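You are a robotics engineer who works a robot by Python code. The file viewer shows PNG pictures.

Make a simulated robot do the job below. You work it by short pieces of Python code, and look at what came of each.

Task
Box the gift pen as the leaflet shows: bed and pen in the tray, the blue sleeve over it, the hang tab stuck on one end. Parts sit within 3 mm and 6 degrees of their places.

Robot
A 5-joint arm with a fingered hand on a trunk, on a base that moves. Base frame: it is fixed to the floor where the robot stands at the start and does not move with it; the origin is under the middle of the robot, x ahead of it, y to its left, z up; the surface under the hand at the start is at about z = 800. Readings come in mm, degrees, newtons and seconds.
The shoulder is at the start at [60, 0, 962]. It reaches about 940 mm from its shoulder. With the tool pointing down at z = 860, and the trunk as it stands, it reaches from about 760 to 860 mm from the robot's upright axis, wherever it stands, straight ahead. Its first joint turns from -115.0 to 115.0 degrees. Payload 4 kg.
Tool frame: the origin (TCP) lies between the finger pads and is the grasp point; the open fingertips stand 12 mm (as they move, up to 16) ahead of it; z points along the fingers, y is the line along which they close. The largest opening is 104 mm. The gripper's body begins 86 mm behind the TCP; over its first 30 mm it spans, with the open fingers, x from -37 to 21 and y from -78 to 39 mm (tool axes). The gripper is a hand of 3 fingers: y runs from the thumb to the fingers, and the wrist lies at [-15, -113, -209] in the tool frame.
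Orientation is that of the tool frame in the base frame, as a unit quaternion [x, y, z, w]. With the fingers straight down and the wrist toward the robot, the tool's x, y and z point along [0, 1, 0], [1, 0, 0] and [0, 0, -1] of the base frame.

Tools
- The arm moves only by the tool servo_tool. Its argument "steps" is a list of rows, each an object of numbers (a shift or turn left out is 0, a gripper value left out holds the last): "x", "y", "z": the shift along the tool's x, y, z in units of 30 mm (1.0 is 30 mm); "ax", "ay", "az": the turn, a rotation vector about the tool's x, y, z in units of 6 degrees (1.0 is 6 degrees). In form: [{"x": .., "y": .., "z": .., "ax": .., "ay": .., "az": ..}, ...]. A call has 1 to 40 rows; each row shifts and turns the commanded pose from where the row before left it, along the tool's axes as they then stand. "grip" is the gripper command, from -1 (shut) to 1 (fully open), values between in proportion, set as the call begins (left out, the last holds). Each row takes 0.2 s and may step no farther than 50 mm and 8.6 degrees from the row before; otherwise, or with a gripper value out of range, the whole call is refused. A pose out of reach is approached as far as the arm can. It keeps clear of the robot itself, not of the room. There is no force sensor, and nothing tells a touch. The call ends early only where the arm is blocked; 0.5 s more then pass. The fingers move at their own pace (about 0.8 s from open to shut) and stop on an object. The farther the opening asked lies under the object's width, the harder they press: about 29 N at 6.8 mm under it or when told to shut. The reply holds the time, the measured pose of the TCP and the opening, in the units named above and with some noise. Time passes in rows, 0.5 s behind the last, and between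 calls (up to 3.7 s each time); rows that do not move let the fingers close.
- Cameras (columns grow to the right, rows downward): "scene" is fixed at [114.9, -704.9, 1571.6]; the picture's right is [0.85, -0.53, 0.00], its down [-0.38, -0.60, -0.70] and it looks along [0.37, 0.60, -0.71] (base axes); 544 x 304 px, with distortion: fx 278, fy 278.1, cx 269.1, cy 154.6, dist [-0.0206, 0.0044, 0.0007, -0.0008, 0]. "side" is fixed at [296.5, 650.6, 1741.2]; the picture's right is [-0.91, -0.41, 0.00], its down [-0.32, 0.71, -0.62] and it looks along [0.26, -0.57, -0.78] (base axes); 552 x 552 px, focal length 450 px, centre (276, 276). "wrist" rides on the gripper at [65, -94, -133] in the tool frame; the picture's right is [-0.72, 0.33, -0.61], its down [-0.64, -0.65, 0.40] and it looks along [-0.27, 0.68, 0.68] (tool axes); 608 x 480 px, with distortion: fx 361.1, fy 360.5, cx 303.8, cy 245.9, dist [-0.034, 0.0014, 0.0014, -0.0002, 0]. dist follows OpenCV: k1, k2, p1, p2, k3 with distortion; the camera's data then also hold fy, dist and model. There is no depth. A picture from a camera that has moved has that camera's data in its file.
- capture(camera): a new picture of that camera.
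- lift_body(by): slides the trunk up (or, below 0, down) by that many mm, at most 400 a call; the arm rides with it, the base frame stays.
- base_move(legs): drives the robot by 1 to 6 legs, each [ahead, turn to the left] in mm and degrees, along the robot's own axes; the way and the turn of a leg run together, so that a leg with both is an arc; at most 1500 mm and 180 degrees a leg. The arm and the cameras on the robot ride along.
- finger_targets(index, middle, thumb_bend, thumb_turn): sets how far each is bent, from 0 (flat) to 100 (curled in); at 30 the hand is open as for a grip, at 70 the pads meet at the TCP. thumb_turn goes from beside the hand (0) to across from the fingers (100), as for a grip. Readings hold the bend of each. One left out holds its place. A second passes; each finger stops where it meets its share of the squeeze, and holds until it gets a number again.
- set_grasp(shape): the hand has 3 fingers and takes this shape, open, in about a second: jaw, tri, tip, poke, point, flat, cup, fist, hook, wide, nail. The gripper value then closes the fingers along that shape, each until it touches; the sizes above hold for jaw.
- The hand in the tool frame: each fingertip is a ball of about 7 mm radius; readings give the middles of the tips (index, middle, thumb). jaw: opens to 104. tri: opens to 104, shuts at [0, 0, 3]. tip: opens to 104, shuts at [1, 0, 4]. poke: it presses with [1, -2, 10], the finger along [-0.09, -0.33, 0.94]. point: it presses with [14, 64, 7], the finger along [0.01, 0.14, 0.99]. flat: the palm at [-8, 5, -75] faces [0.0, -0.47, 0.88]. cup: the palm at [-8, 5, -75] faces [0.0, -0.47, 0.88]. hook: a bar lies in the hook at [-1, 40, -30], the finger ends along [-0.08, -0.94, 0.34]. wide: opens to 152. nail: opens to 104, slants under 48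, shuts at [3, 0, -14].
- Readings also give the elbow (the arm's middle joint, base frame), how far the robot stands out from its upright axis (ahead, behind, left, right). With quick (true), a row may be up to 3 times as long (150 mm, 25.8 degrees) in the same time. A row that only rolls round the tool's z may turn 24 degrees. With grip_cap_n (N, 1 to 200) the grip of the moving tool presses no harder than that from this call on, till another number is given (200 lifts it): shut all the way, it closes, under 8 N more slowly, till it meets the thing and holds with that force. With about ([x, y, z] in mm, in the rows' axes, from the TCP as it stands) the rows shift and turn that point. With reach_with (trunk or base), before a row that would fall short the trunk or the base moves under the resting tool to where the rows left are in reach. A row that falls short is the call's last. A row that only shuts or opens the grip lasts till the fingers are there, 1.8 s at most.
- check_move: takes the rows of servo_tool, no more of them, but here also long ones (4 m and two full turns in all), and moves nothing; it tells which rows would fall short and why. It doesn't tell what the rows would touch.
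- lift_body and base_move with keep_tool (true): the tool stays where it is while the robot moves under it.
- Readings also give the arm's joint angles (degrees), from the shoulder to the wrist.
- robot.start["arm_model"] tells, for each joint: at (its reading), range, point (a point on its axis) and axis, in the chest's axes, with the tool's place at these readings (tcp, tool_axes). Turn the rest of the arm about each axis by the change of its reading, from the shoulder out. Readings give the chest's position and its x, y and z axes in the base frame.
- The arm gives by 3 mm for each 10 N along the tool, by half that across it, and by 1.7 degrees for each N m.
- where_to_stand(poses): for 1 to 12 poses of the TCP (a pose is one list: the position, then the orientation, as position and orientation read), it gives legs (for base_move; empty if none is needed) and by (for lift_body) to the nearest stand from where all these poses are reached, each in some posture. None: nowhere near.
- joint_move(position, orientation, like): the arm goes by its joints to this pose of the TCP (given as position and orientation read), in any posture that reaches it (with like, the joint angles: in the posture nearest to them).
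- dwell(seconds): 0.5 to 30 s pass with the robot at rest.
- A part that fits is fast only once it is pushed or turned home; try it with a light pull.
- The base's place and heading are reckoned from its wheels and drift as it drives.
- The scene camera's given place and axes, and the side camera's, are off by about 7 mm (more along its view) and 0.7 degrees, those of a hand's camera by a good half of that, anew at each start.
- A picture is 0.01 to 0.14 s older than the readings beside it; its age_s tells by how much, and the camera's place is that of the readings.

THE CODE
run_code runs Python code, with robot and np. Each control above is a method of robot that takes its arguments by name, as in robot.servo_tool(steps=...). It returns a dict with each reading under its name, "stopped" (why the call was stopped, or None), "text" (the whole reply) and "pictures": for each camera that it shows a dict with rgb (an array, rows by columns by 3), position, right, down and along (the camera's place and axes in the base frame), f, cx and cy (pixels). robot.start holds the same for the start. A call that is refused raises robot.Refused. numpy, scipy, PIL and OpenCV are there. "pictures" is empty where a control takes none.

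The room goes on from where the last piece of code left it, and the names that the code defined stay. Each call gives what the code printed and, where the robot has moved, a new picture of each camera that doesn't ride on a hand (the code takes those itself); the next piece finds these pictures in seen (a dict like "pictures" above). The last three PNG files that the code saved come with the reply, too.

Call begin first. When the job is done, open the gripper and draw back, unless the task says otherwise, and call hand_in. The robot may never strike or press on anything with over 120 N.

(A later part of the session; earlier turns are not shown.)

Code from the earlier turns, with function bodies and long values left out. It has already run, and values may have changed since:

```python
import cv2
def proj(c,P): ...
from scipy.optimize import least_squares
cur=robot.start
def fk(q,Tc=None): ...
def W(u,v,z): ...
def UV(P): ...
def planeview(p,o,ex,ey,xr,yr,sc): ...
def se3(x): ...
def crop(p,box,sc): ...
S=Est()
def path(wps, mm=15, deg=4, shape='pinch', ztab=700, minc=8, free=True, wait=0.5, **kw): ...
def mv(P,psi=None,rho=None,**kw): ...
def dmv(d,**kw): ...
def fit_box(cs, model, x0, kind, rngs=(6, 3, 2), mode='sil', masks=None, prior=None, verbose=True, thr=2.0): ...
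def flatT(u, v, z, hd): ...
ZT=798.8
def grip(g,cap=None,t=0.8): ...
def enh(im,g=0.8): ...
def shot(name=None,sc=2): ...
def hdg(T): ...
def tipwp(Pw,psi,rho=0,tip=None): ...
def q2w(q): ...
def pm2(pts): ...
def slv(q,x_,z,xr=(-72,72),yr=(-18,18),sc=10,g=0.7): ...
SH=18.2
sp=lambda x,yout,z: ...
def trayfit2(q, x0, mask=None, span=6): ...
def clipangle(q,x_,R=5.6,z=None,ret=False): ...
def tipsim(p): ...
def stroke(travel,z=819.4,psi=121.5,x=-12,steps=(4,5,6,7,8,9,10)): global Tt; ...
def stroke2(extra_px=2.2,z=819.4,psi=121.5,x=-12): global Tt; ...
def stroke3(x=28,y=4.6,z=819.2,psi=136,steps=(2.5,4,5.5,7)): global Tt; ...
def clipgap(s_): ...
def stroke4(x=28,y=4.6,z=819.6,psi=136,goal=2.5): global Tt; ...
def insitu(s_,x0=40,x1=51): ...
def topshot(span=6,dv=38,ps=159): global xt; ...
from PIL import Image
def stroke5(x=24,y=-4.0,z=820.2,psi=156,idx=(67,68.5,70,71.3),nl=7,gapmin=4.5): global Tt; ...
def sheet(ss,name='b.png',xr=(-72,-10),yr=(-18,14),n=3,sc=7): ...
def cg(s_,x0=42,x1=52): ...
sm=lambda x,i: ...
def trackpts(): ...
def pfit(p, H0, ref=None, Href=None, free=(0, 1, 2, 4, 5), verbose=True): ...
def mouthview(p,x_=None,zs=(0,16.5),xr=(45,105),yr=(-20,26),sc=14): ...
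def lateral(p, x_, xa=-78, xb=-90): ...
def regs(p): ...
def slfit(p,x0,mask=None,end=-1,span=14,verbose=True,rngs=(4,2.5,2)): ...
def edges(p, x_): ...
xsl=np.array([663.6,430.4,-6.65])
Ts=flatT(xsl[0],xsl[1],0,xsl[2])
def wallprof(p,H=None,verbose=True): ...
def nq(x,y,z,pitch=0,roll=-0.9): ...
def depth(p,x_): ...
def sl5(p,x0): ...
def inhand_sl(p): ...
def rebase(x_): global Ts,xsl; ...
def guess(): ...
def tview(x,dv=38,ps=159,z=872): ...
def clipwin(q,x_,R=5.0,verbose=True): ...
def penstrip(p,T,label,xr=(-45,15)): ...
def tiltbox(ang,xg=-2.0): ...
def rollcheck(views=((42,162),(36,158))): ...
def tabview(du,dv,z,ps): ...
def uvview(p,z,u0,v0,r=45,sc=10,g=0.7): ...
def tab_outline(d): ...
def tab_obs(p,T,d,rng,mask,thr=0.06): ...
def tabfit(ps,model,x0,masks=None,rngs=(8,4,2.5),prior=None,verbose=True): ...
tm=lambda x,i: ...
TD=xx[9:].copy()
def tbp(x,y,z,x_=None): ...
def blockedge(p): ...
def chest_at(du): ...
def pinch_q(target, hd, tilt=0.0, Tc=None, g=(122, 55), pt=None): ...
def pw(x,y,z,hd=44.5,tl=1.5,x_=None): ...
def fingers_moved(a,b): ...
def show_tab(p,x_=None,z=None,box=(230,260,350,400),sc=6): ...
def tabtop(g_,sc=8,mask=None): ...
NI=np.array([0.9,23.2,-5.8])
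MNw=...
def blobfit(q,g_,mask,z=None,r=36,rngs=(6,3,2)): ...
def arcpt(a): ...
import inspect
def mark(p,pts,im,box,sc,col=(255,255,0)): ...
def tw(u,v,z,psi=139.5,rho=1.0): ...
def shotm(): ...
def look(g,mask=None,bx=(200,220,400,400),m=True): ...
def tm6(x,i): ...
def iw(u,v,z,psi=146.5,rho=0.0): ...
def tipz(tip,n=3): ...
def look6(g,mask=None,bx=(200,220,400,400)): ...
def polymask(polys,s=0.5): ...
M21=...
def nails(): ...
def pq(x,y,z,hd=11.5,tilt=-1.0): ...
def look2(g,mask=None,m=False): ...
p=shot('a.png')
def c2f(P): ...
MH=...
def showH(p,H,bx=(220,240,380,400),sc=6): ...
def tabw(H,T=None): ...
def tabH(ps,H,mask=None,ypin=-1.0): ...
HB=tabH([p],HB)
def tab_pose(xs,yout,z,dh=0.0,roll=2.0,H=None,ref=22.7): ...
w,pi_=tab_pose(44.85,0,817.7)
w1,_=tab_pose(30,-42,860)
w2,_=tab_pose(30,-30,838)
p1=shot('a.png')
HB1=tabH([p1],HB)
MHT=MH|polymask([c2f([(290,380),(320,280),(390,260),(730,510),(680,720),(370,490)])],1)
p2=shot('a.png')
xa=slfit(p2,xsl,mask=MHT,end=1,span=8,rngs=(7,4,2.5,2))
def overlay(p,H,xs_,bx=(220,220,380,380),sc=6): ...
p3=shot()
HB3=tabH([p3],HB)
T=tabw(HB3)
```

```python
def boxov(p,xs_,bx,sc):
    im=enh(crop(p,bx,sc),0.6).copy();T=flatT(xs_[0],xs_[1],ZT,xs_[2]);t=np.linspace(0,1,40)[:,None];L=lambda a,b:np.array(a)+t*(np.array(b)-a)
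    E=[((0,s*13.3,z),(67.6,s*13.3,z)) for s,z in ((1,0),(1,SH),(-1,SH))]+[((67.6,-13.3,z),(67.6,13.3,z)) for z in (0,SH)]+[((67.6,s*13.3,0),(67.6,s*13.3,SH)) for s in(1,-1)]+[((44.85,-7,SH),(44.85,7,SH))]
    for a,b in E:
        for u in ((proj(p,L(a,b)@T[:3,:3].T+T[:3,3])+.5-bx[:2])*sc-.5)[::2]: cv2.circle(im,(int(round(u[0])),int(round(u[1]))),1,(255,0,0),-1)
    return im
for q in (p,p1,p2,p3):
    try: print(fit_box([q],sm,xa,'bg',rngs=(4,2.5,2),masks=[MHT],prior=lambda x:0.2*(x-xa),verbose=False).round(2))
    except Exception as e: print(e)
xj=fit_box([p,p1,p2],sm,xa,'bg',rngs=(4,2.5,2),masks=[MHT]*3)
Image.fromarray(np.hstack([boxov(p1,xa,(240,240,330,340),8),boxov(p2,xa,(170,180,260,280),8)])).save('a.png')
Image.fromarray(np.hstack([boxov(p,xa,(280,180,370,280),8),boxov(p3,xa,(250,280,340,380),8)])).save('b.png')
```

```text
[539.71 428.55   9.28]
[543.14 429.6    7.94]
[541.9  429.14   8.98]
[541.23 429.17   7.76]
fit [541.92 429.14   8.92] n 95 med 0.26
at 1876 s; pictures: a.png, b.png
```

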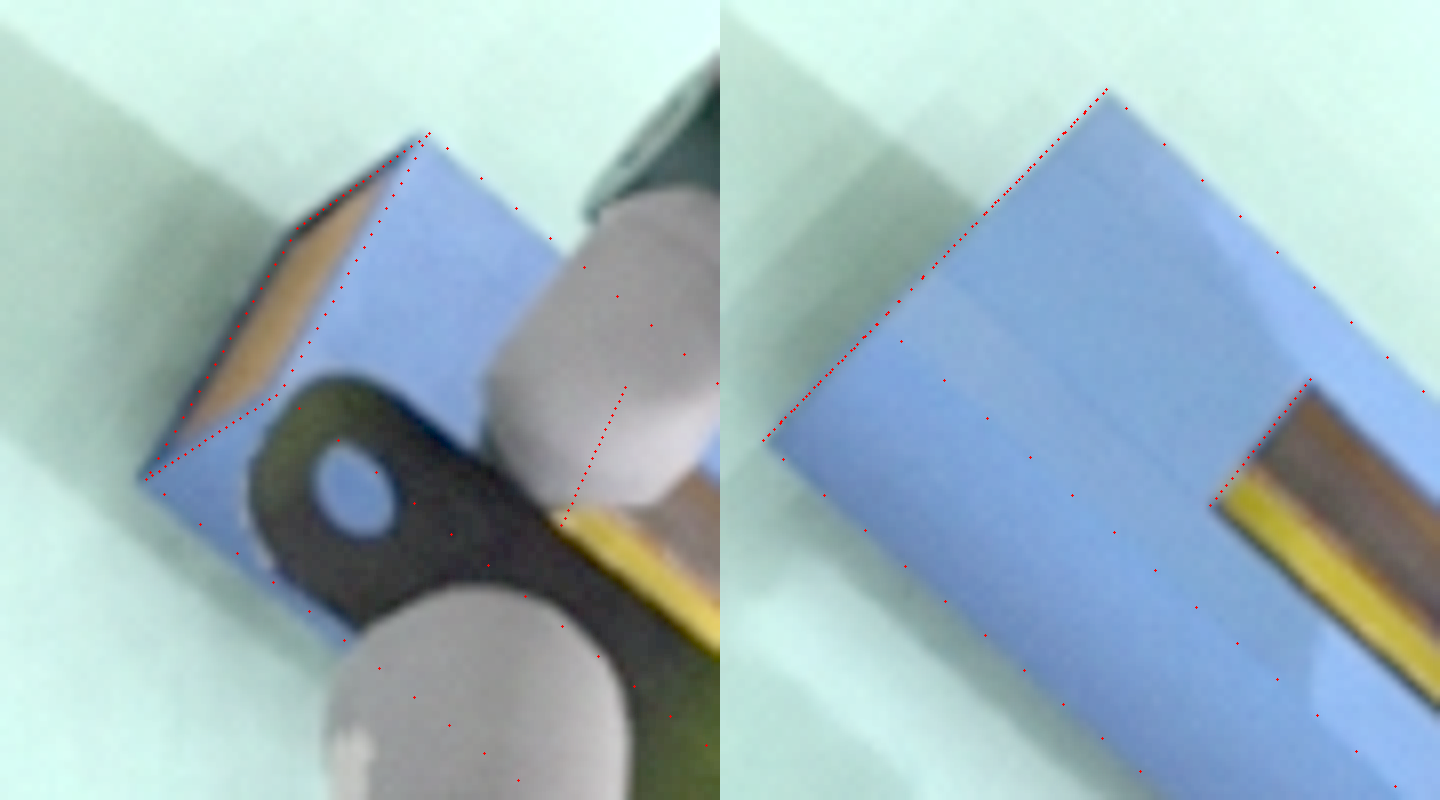

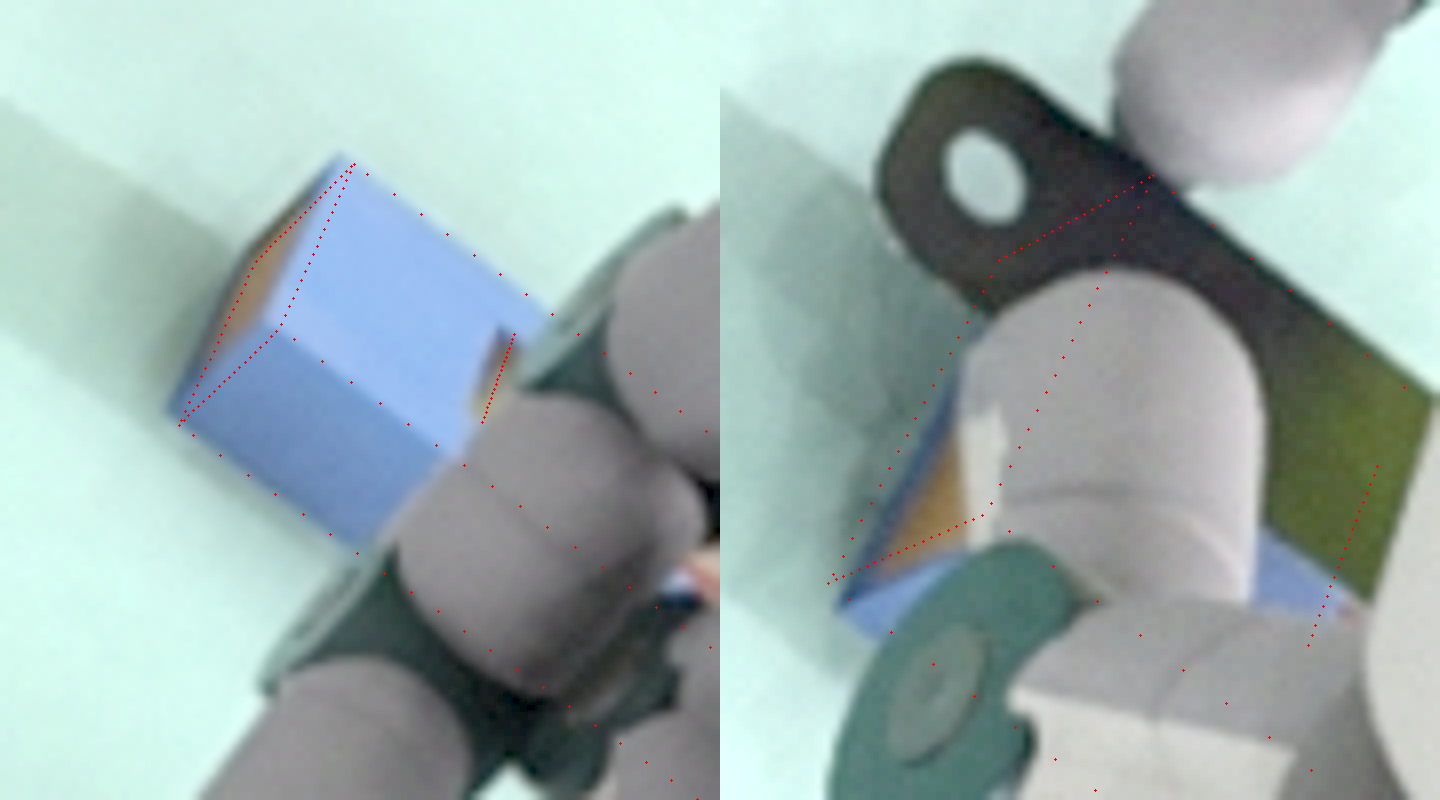

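```python
rebase(np.r_[541.9,429.1,8.7]);HB=HB3
def relfit(p):
    x=fit_box([p],sm,xsl,'bg',rngs=(5,3,2),masks=[MHT],prior=lambda x:np.r_[0.1*(x[:2]-xsl[:2]),20*(x[2]-xsl[2])],verbose=False);return x
def check(name='b.png',H=None):
    global HB
    p=shotm();Hn=tabH([p],HB if H is None else H);x=relfit(p);T=p['T']@Hn;Ti=np.linalg.inv(flatT(x[0],x[1],ZT+SH,x[2]));R=Ti@T
    print('gap',cur['finger_gap'],'sleeve',x.round(2),'hand dev',(UV(p['T'][:3,3])-UV(S.P)).round(2))
    print('tab in sleeve: x %.2f yout %.2f | z@0 %.2f z@22.7 %.2f | dh %.2f pitch %.2f roll %.2f'%(R[0,3],-(R@[20,0,0,1])[1],R[2,3],(R@[22.7,0,0,1])[2],hdg(T)-x[2],np.degrees(np.arcsin(T[2,0])),-np.degrees(np.arcsin(T[2,1]))))
    Image.fromarray(overlay(p,Hn,x)).save(name);Image.fromarray(boxov(p,x,(250,260,360,370),8)).save('a.png');return p,Hn,x
path([tab_pose(43.3,-1,821.2)[0]],mm=1.5,deg=1.5)
p4,H4,x4=check()
```

```text
tab [-0.01  0.18  0.61 -0.25  1.04 -0.39] n 39 med 0.09
gap 9.6 sleeve [543.82 430.34   8.7 ] hand dev [1.83 1.71 0.11]
tab in sleeve: x 43.54 yout -0.46 | z@0 6.47 z@22.7 4.52 | dh 0.45 pitch -4.93 roll 2.28
at 1878 s; pictures: scene, side, b.png, a.png
```

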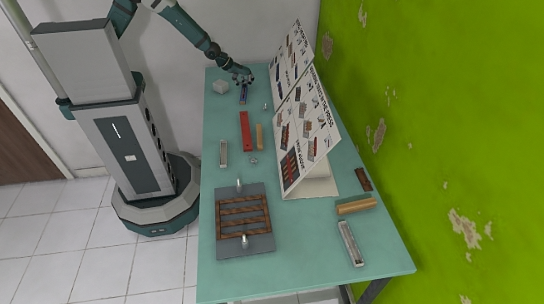

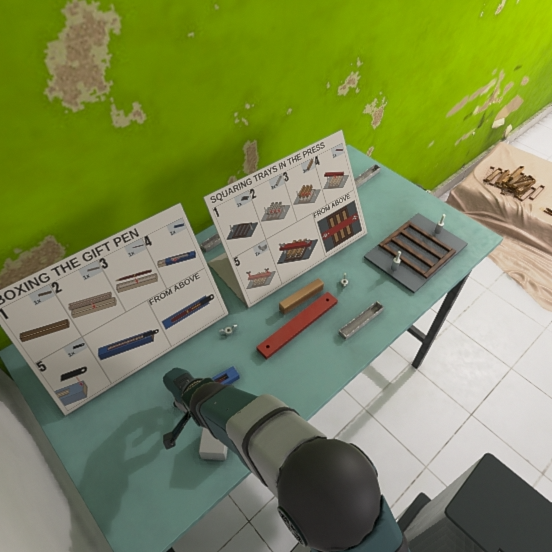

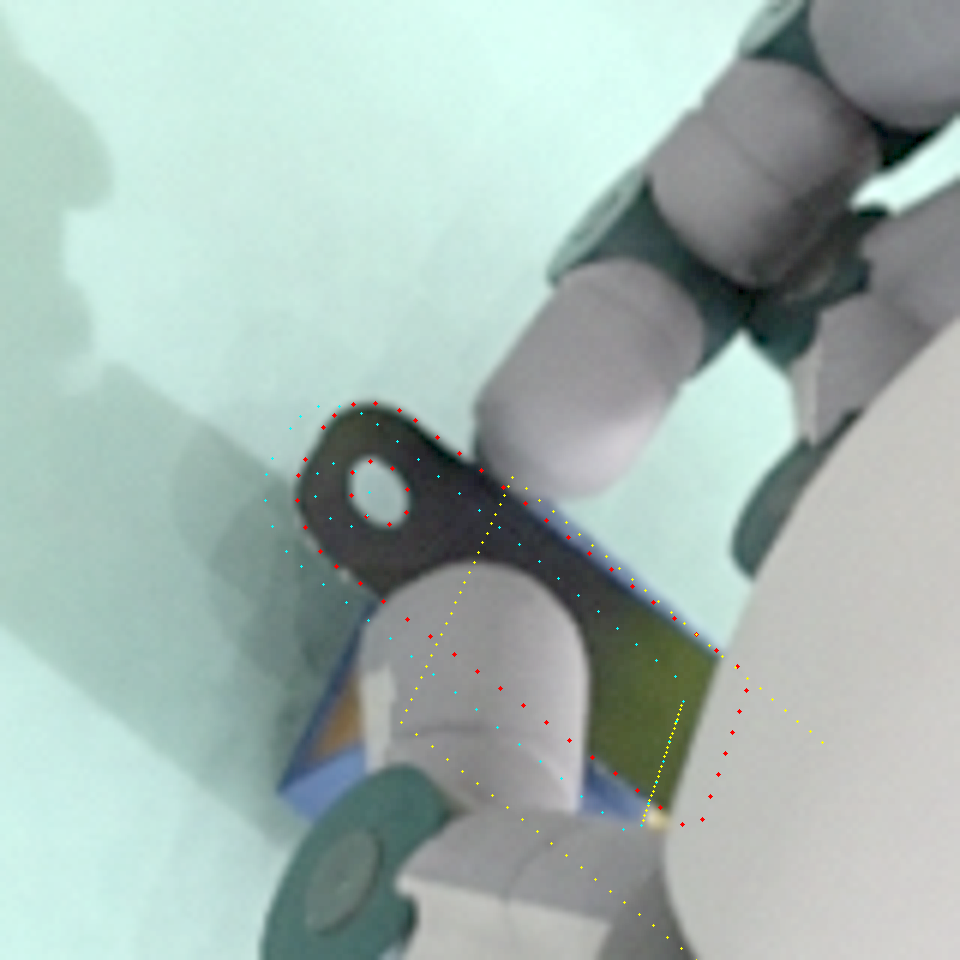

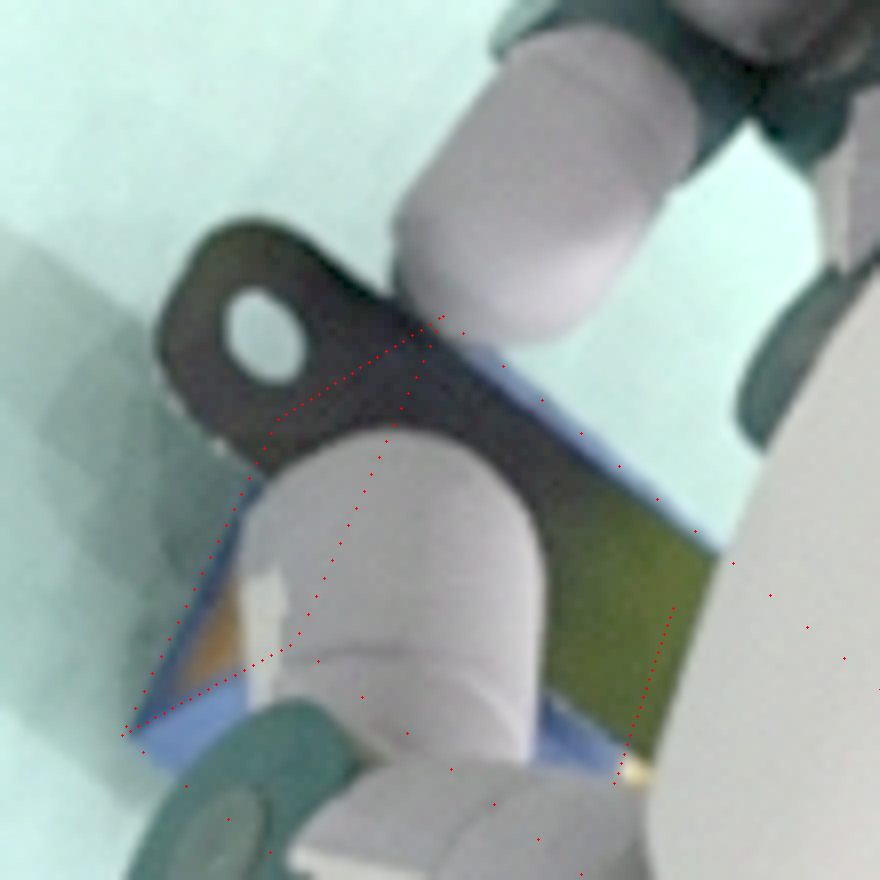

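```python
dmv(sp(-0.2,0.3,-2.3)-sp(0,0,0),mm=0.8,free=False)
p5,H5,x5=check(H=H4)
```

```text
tab [ 0.32 -0.94 -0.66 -0.73 -3.2   2.15] n 39 med 0.06
gap 10.7 sleeve [540.72 429.55   8.7 ] hand dev [ 2.38  1.17 -0.48]
tab in sleeve: x 47.25 yout -0.29 | z@0 2.93 z@22.7 2.21 | dh -1.83 pitch -1.83 roll 2.88
at 1879 s; pictures: scene, side, b.png, a.png
```

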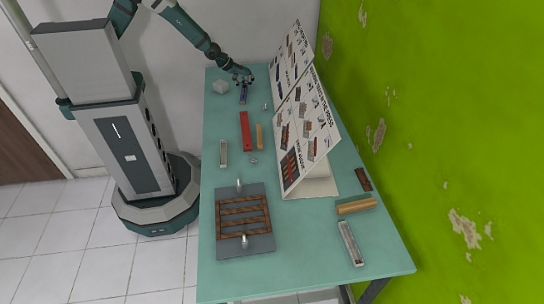

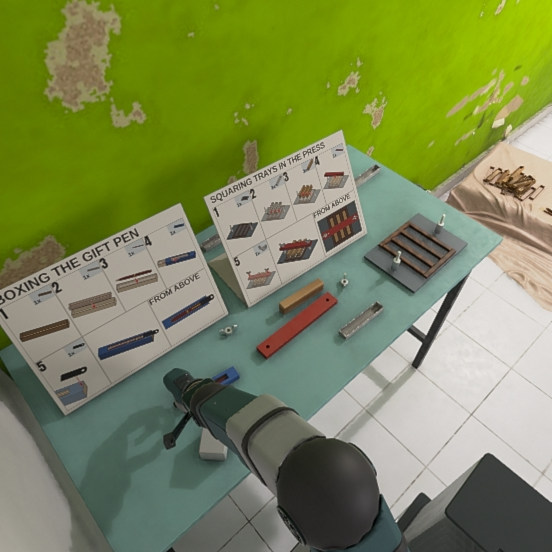

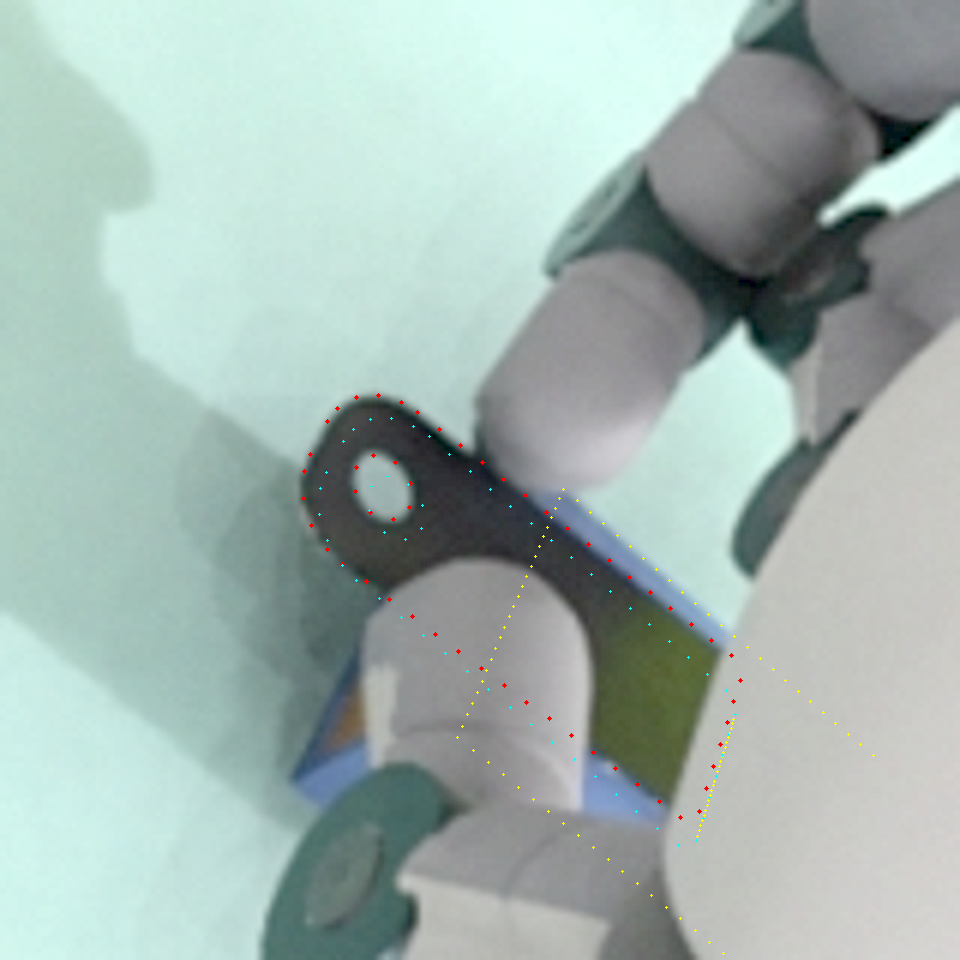

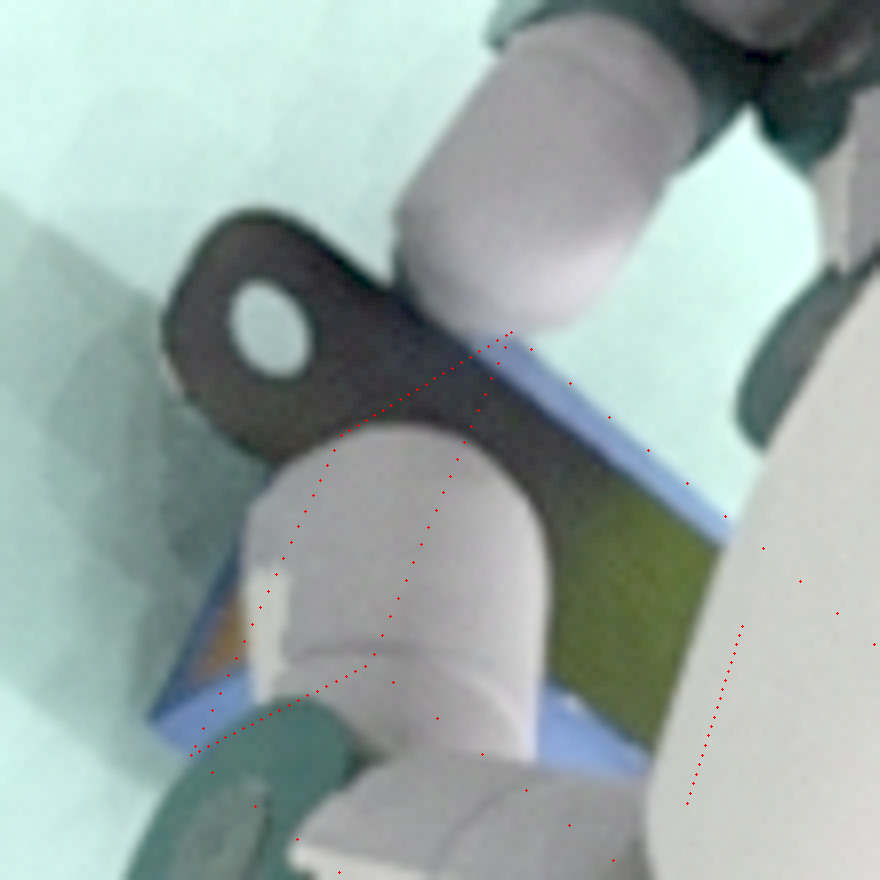

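```python
def cornerfit(p,px,x0):
    px=np.array(px)/8+[250,260]-0.5
    def res(x):
        T=flatT(x[0],x[1],ZT,xsl[2]);return proj(p,(T@[67.6,13.3,0,1])[None,:3])[0]-px
    return np.r_[least_squares(res,x0[:2]).x,xsl[2]]
def rel(p,Hn,x):
    T=p['T']@Hn;R=np.linalg.inv(flatT(x[0],x[1],ZT+SH,x[2]))@T
    print('sleeve',x.round(2),'tab in sleeve: x %.2f yout %.2f | z@0 %.2f z@22.7 %.2f | dh %.2f pitch %.2f roll %.2f'%(R[0,3],-(R@[20,0,0,1])[1],R[2,3],(R@[22.7,0,0,1])[2],hdg(T)-x[2],np.degrees(np.arcsin(T[2,0])),-np.degrees(np.arcsin(T[2,1]))))
xc4=cornerfit(p4,(129,737),x4);rel(p4,H4,xc4)
xc5=cornerfit(p5,(147,720),x4);rel(p5,H5,xc5)
Image.fromarray(boxov(p5,xc5,(250,260,360,370),8)).save('a.png')
print(cur['fingertips'],[(np.linalg.inv(flatT(xc5[0],xc5[1],ZT+SH,xc5[2]))@p5['T']@np.r_[v,1])[:3].round(1) for v in nails()])
Image.fromarray(np.hstack([enh(crop(q,(255,260,345,360),8),0.5) for q in (p4,p5)])).save('b.png')
```

```text
sleeve [543.35 430.49   8.7 ] tab in sleeve: x 43.98 yout -0.68 | z@0 6.47 z@22.7 4.52 | dh 0.45 pitch -4.93 roll 2.28
sleeve [544.23 430.13   8.7 ] tab in sleeve: x 43.69 yout -0.34 | z@0 2.93 z@22.7 2.21 | dh -1.83 pitch -1.83 roll 2.88
[[4.4, 13.0, -13.7], [-9.4, -2.7, -56.8], [2.5, -14.0, -15.1]] [array([71.1, -9.4,  0.1]), array([68.4,  9.3, -0.3])]
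at 1879 s; pictures: a.png, b.png
```

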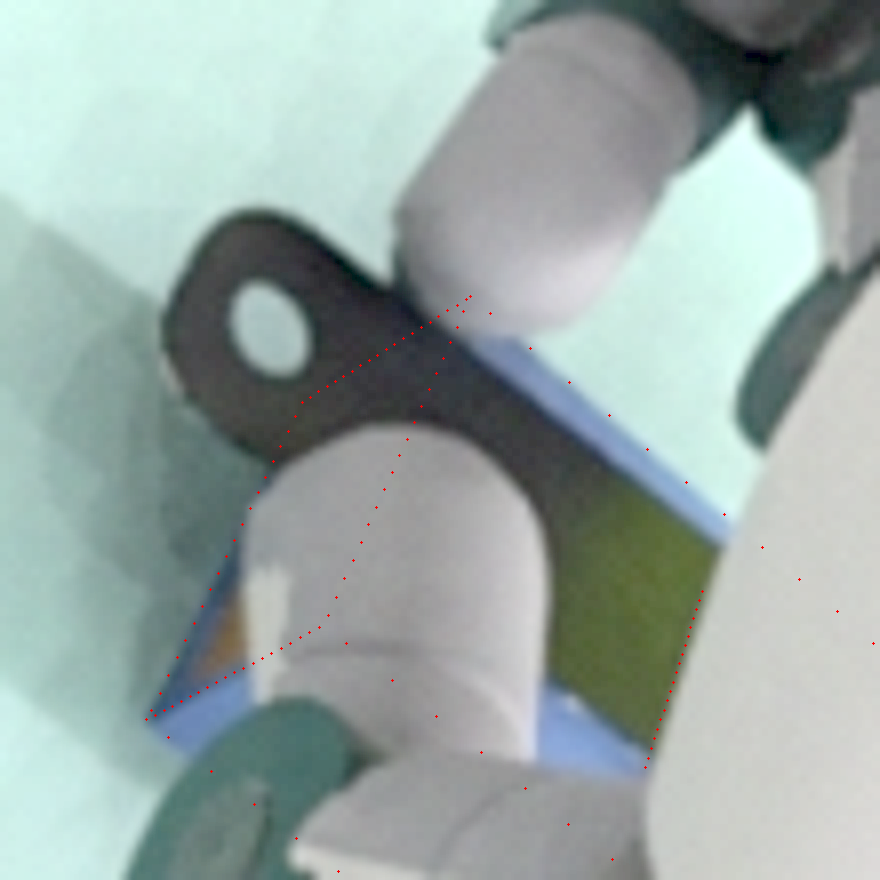

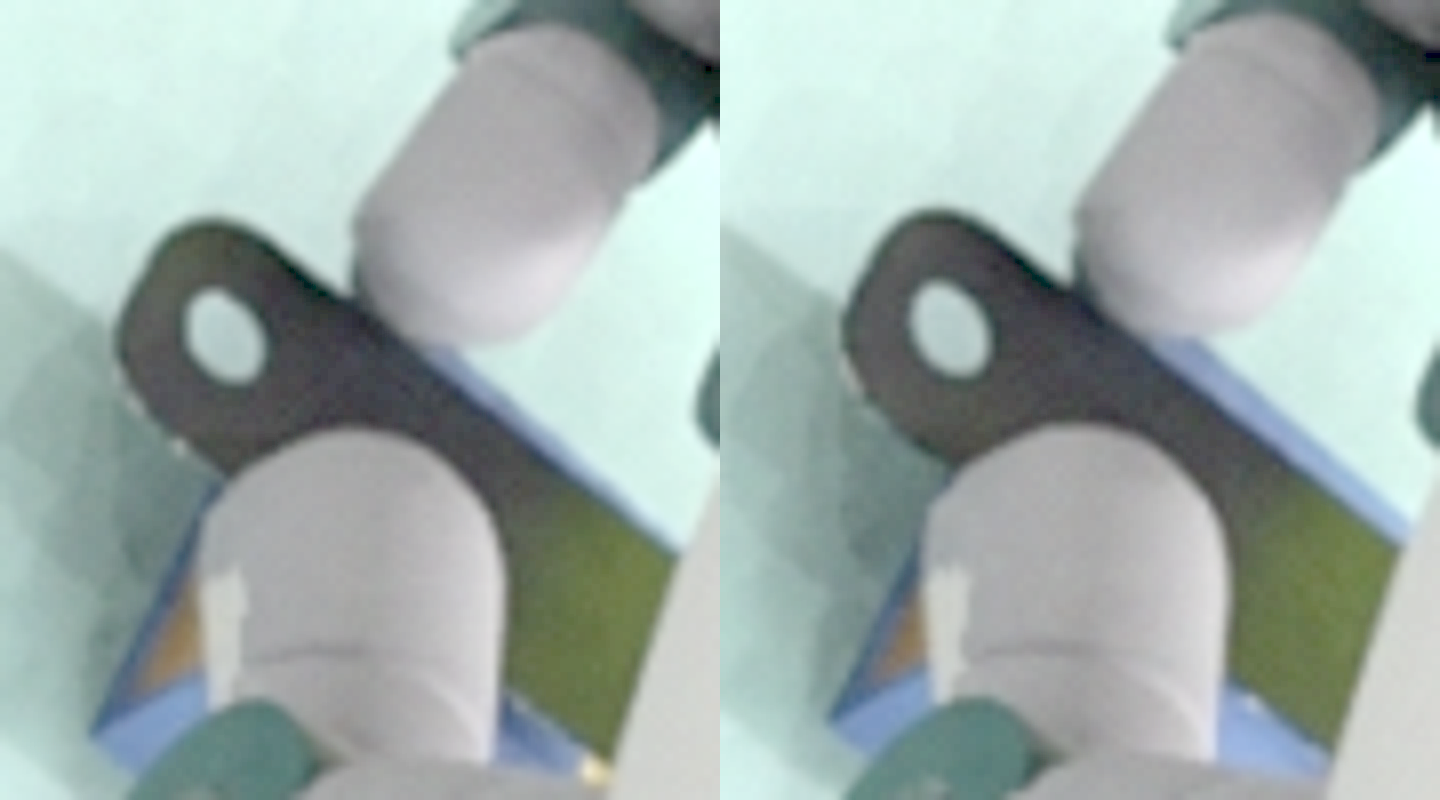

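```python
grip(-0.62,5,1.5)
p6=shotm()
Image.fromarray(np.hstack([enh(crop(q,(255,250,355,370),7),0.5) for q in (p5,p6)])).save('b.png')
```

```text
grip -0.62 gap 20.2 [[3.6, 16.9, -12.8], [-9.4, -2.7, -56.8], [2.7, -17.9, -15.1]] [72.0, 100.0, 50.0, 100.0]
at 1882 s; pictures: scene, side, b.png
```

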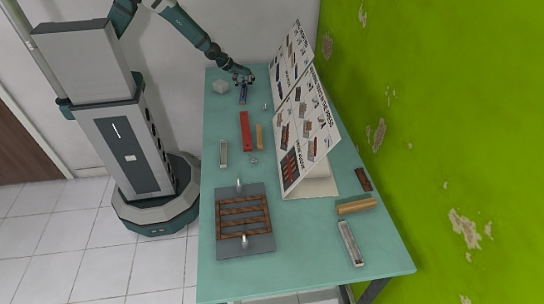

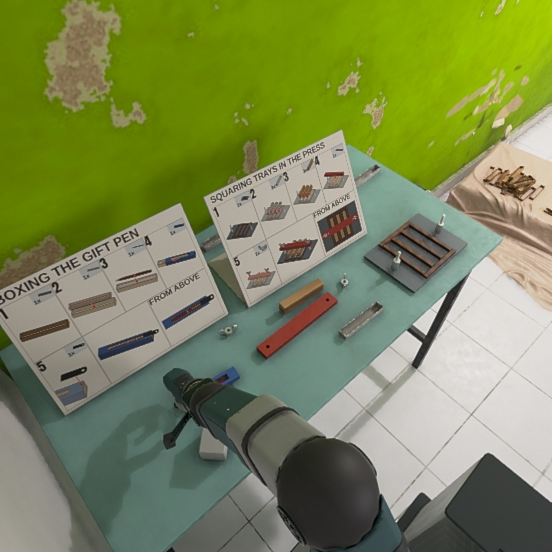

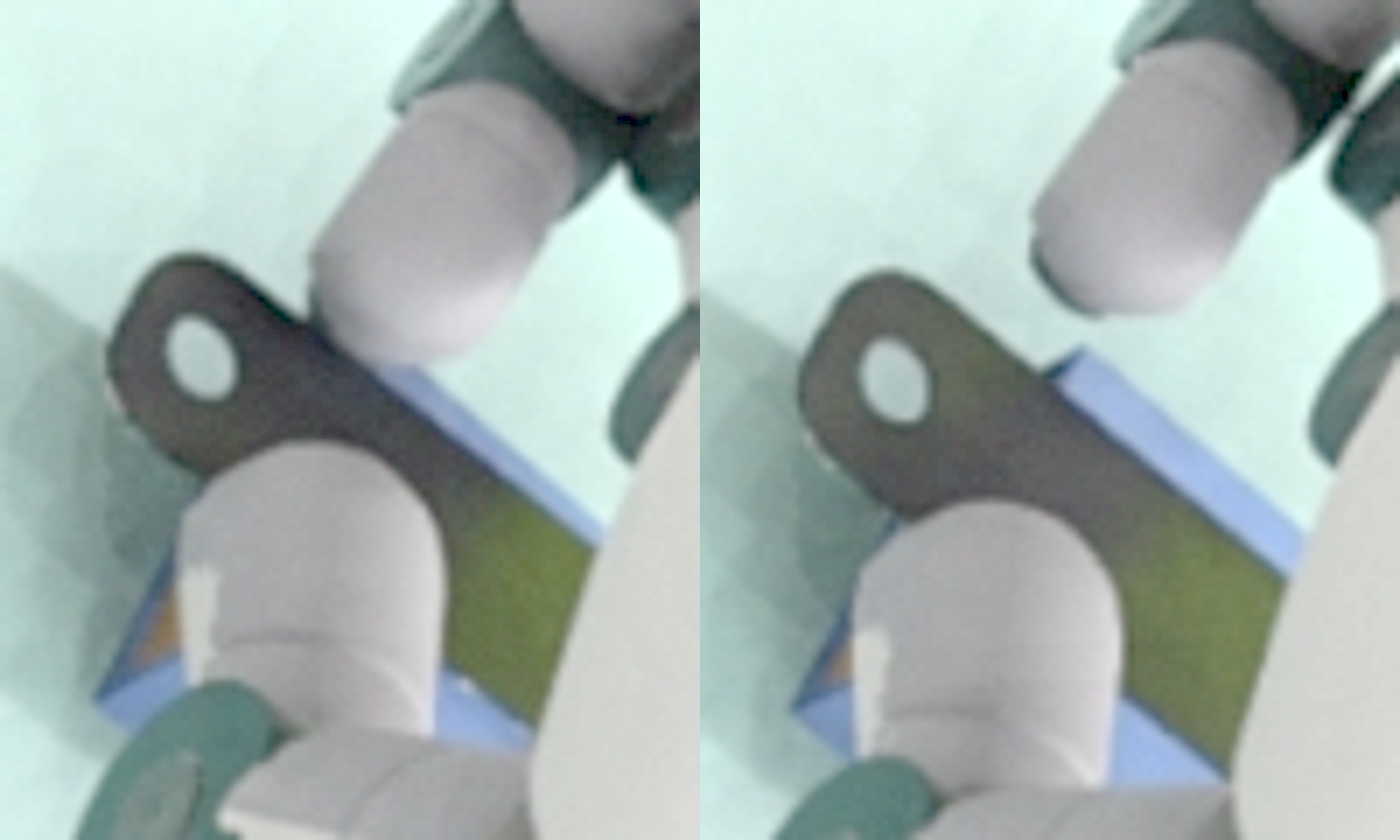

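```python
dmv([0,0,6],mm=1.5,wait=0);dmv([0,0,30],mm=6)
mv(sp(25,38,872),159,0,mm=12);q=shot('a.png')
MO=M21|MH
xq=slfit(q,xsl,mask=MO,end=-1,span=4) if False else fit_box([q],sm,xsl,'bg',rngs=(6,3,2),masks=[MO])
def topv(q,xq,xr=(20,95),sc=14,g=0.6):
    T=flatT(xq[0],xq[1],ZT+SH,xq[2]);im=enh(planeview(q,T[:3,3],T[:3,0],T[:3,1],xr,(-22,22),sc),g).copy()
    for x in (44.85,67.6,86.66): X=int((x-xr[0])*sc);cv2.line(im,(X,0),(X,60),(255,0,0),1);cv2.line(im,(X,im.shape[0]-60),(X,im.shape[0]),(255,0,0),1)
    for y in (-13.3,-7.95,0,7.95,13.3): Y=int((22-y)*sc);cv2.line(im,(0,Y),(50,Y),(255,0,0),1);cv2.line(im,(im.shape[1]-50,Y),(im.shape[1],Y),(255,0,0),1)
    return im
Image.fromarray(topv(q,xq)).save('b.png')
```

```text
fit [540.45 426.56   9.24] n 70 med 0.24
at 1887 s; pictures: scene, side, a.png, b.png
```

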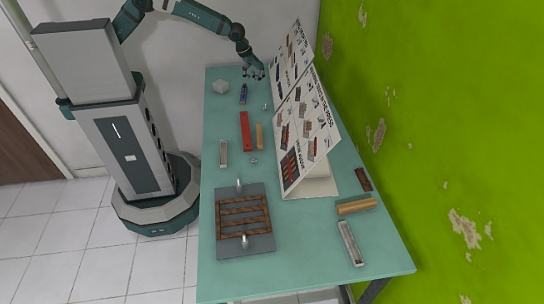

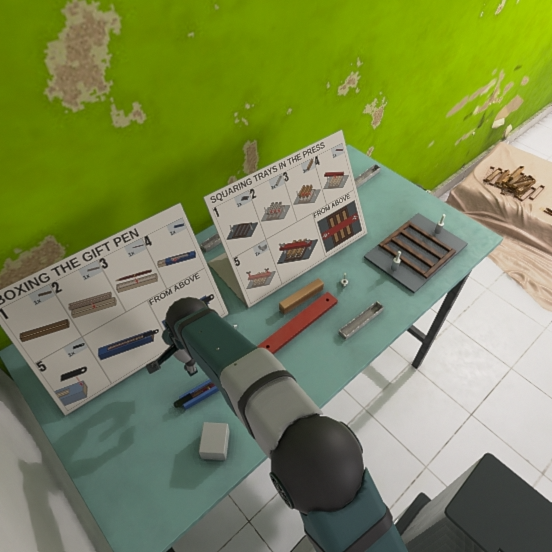

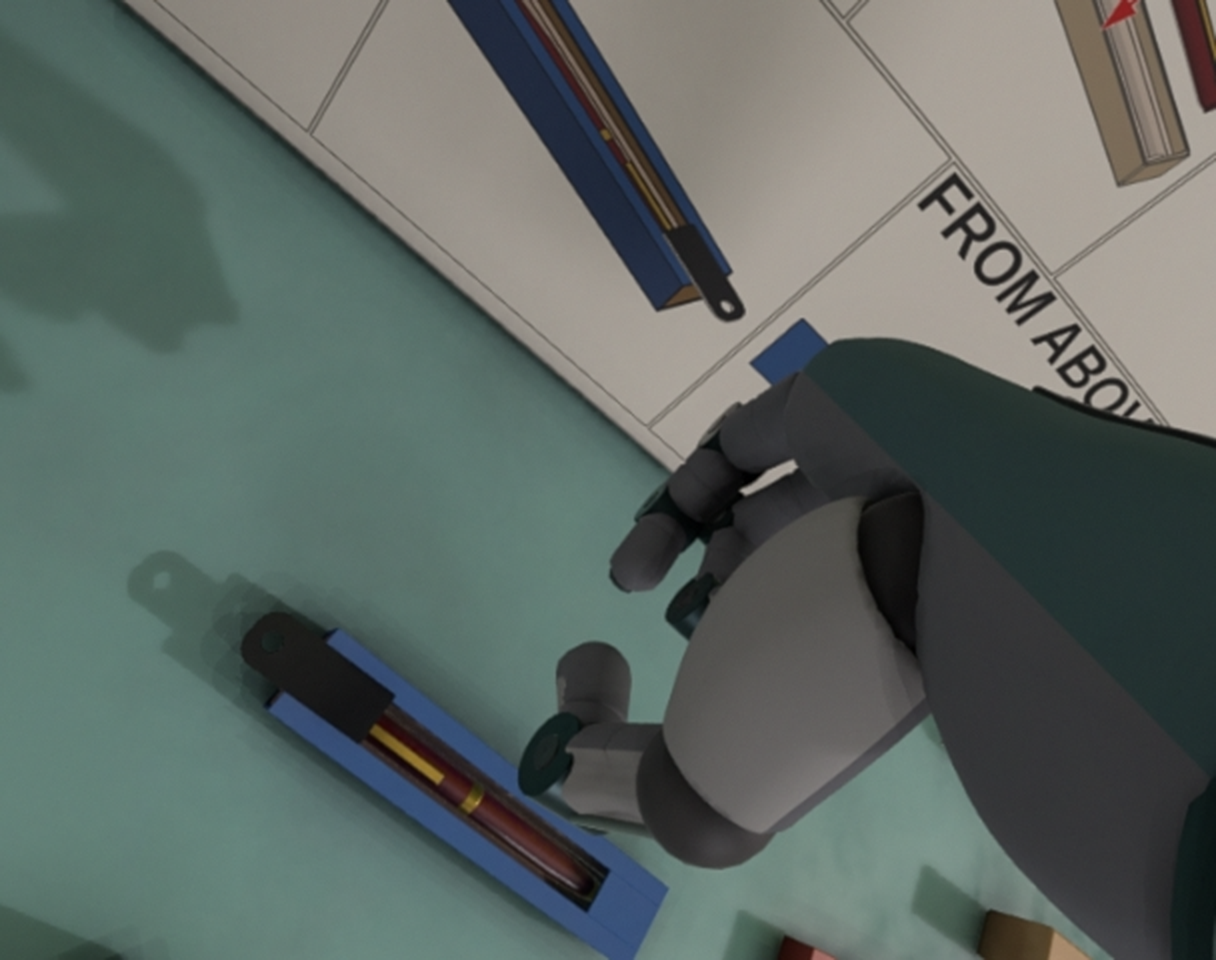

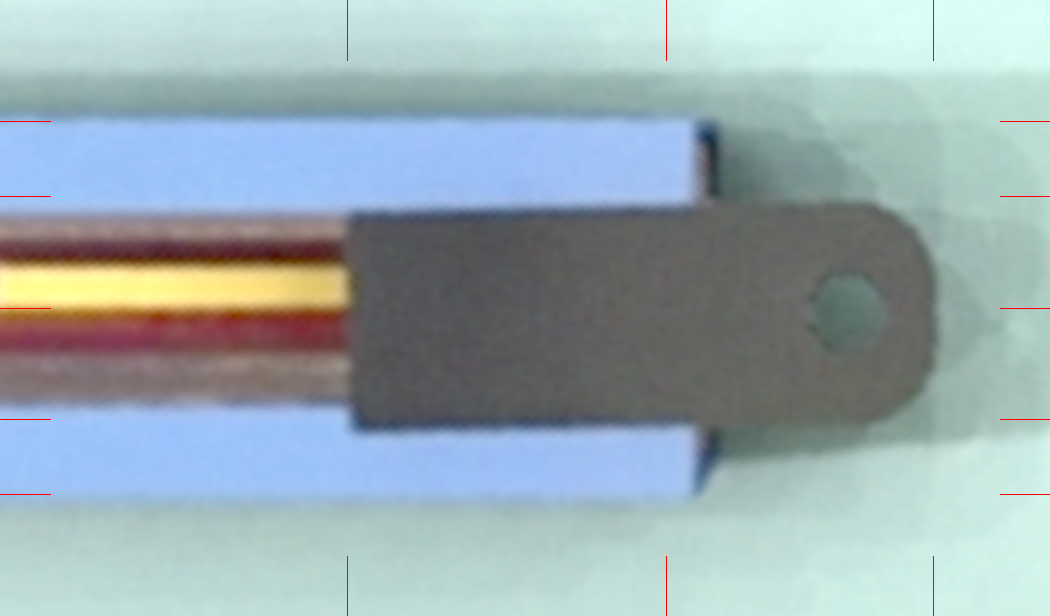

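```python
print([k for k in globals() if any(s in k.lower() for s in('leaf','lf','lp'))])
mv(W(470,420,900),150,0,mm=15);ql=shot('a.png')
```

```text
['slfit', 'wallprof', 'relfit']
at 1890 s; pictures: scene, side, a.png
```

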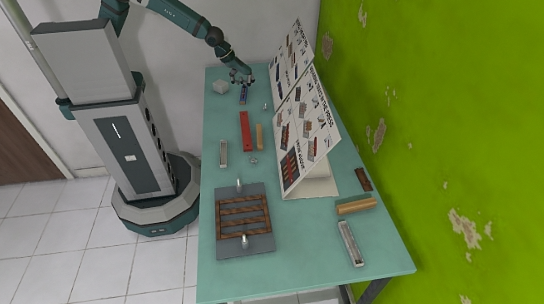

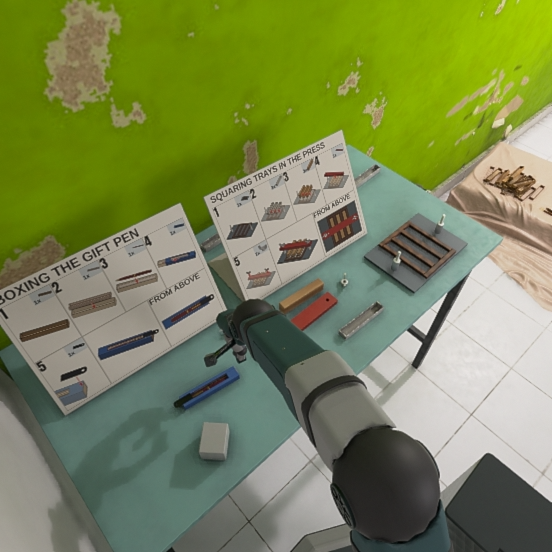

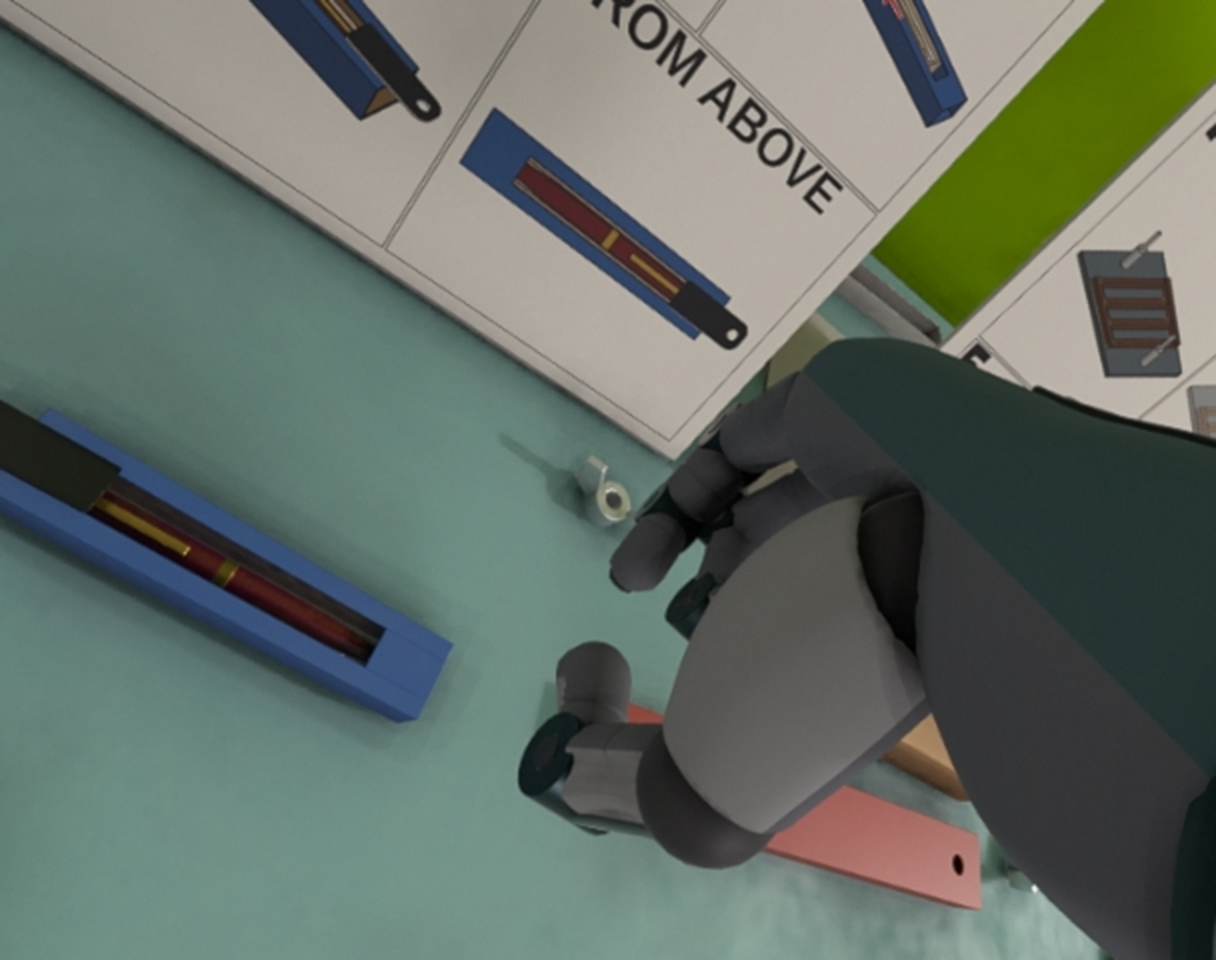

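```python
K=np.array([[361.1,0,303.8],[0,360.5,245.9],[0,0,1]]);D=np.array([-0.034,0.0014,0.0014,-0.0002,0])
big=cv2.resize(ql['rgb'],None,fx=4,fy=4,interpolation=cv2.INTER_CUBIC);K4=K.copy();K4[:2]*=4;K4[:2,2]+=1.5
und=cv2.undistort(big,K4,D)
def up(px): return cv2.undistortPoints(((np.array(px,float)+0.5)*2-0.5).reshape(-1,1,2),K4,D,P=K4).reshape(-1,2)
src=up([(494,108),(731,297),(696,339),(460,161)]);sc=9
dst=np.array([(-67.6,-13.3),(67.6,-13.3),(67.6,13.3),(-67.6,13.3)])
Hh=cv2.getPerspectiveTransform(src.astype(np.float32),((dst+[75,22])*sc).astype(np.float32))
im=cv2.warpPerspective(und,Hh,(170*sc,44*sc),flags=cv2.INTER_CUBIC);im=enh(im,0.6).copy()
for x in (-67.6,-44.85,44.85,67.6,86.66): X=int((x+75)*sc);cv2.line(im,(X,0),(X,70),(255,0,0),1);cv2.line(im,(X,im.shape[0]-70),(X,im.shape[0]),(255,0,0),1)
Image.fromarray(im).save('a.png')
Image.fromarray(im[:,900:].repeat(2,0).repeat(2,1)).save('b.png')
```

```text
at 1890 s; pictures: a.png, b.png
```

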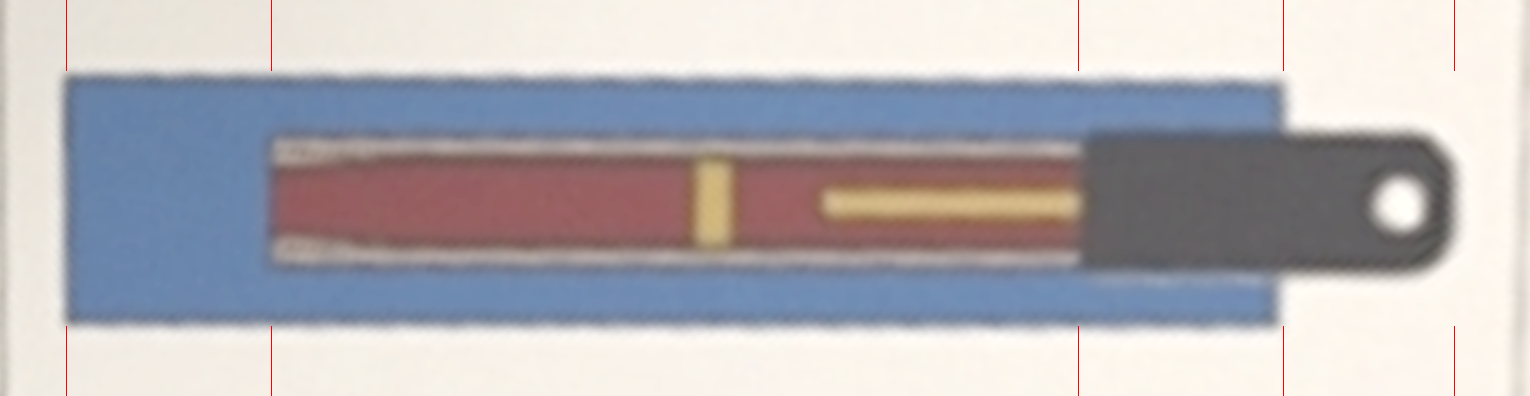

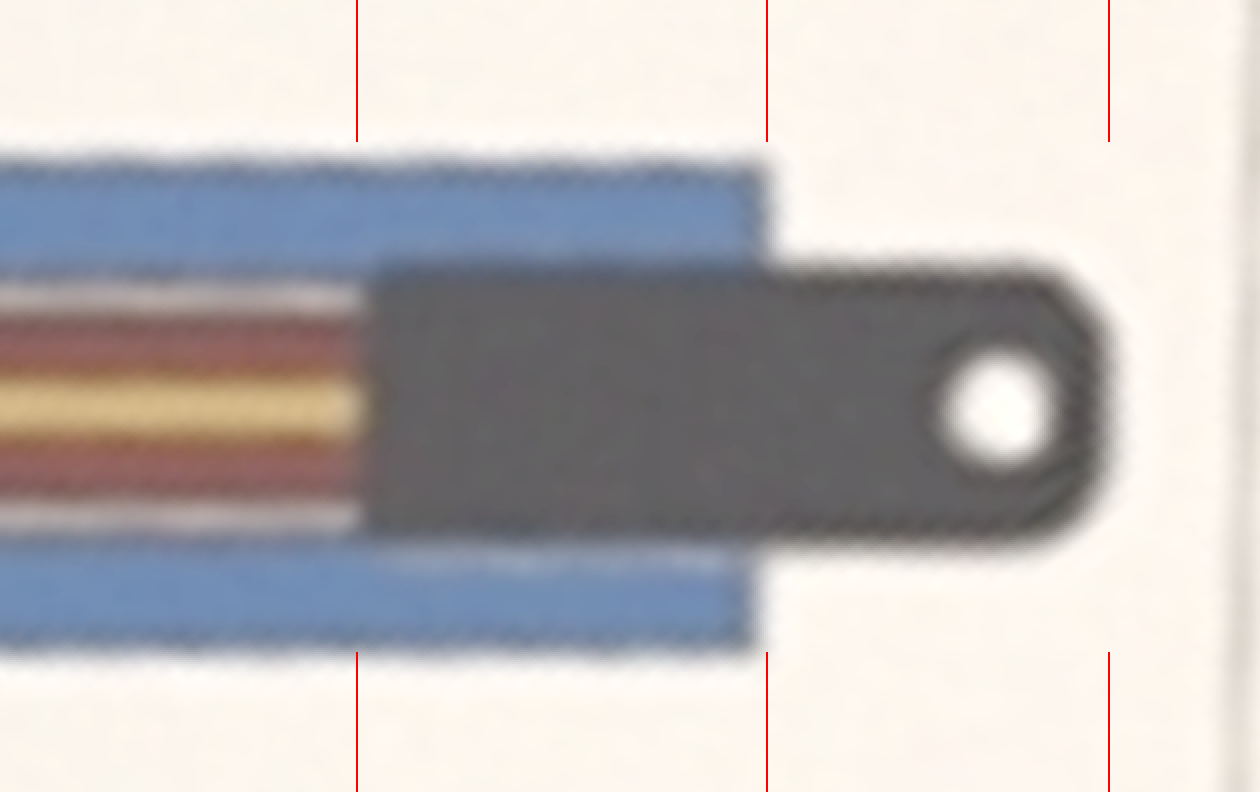

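```python
grip(-0.25,12,1.0)
rebase(np.r_[542.3,428.3,9.0])
def nw(x,y,z,psi=145,rho=8): return tipwp(sp(x,y,ZT+SH+z),psi,rho,NI)
path([nw(20,1.5,40),nw(33,1.5,7)],mm=10)
p=shotm()
def tms(x,i): return (flatT(x[0],x[1],ZT+SH+0.7,x[2]),TD)
def both(p,g,xs0,mask=None,bx=(200,200,360,360),sc=6,save='b.png'):
    mask=MNw if mask is None else mask
    xt=tabfit([p],tms,g,masks=[mask],rngs=(5,3,2),verbose=False)
    P=tab_outline(TD)[0];T=tms(xt,0)[0];m=np.zeros((480,608),np.uint8);cv2.fillConvexPoly(m,cv2.convexHull(proj(p,P@T[:3,:3].T+T[:3,3]).round().astype(np.int32)),1);m=cv2.dilate(m,np.ones((3,3),np.uint8))>0
    xs=fit_box([p],sm,xs0,'bg',rngs=(5,3,2),masks=[mask|m],prior=lambda x:np.r_[0.05*(x[:2]-xs0[:2]),3*(x[2]-xs0[2])],verbose=False)
    Ti=np.linalg.inv(flatT(xs[0],xs[1],ZT+SH,xs[2]));R=Ti@T;n=Ti@p['T']@np.r_[NI,1]
    print('sleeve',xs.round(2),'tab',xt.round(2));print('tab sq x %.2f yout(0) %.2f yout(20) %.2f dh %.2f | nail x %.1f yout %.1f z %.2f'%(R[0,3],-R[1,3],-(R@[20,0,0,1])[1],xt[2]-xs[2],n[0],-n[1],n[2]))
    im=boxov(p,xs,bx,sc)
    for u in (proj(p,P@T[:3,:3].T+T[:3,3])+.5-bx[:2])*sc-.5: cv2.circle(im,(int(round(u[0])),int(round(u[1]))),2,(0,255,255),-1)
    mark(p,[(p['T']@np.r_[NI,1])[:3]],im,bx,sc)
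    if save: Image.fromarray(im).save(save)
    return xt,xs
g=np.r_[UV(sp(43,1,0))[:2],8]
xt,xs=both(p,g,xsl)
```

```text
grip -0.25 gap 39.6 [[1.8, 27.4, -14.0], [-9.0, -3.1, -47.1], [1.0, -26.8, -14.8]] [65.0, 93.0, 44.0, 100.0]
sleeve [540.62 428.53   9.01] tab [586.46 436.52   7.83]
tab sq x 46.53 yout(0) 0.72 yout(20) 0.31 dh -1.18 | nail x 36.2 yout 0.3 z 7.15
at 1895 s; pictures: scene, side, b.png
```

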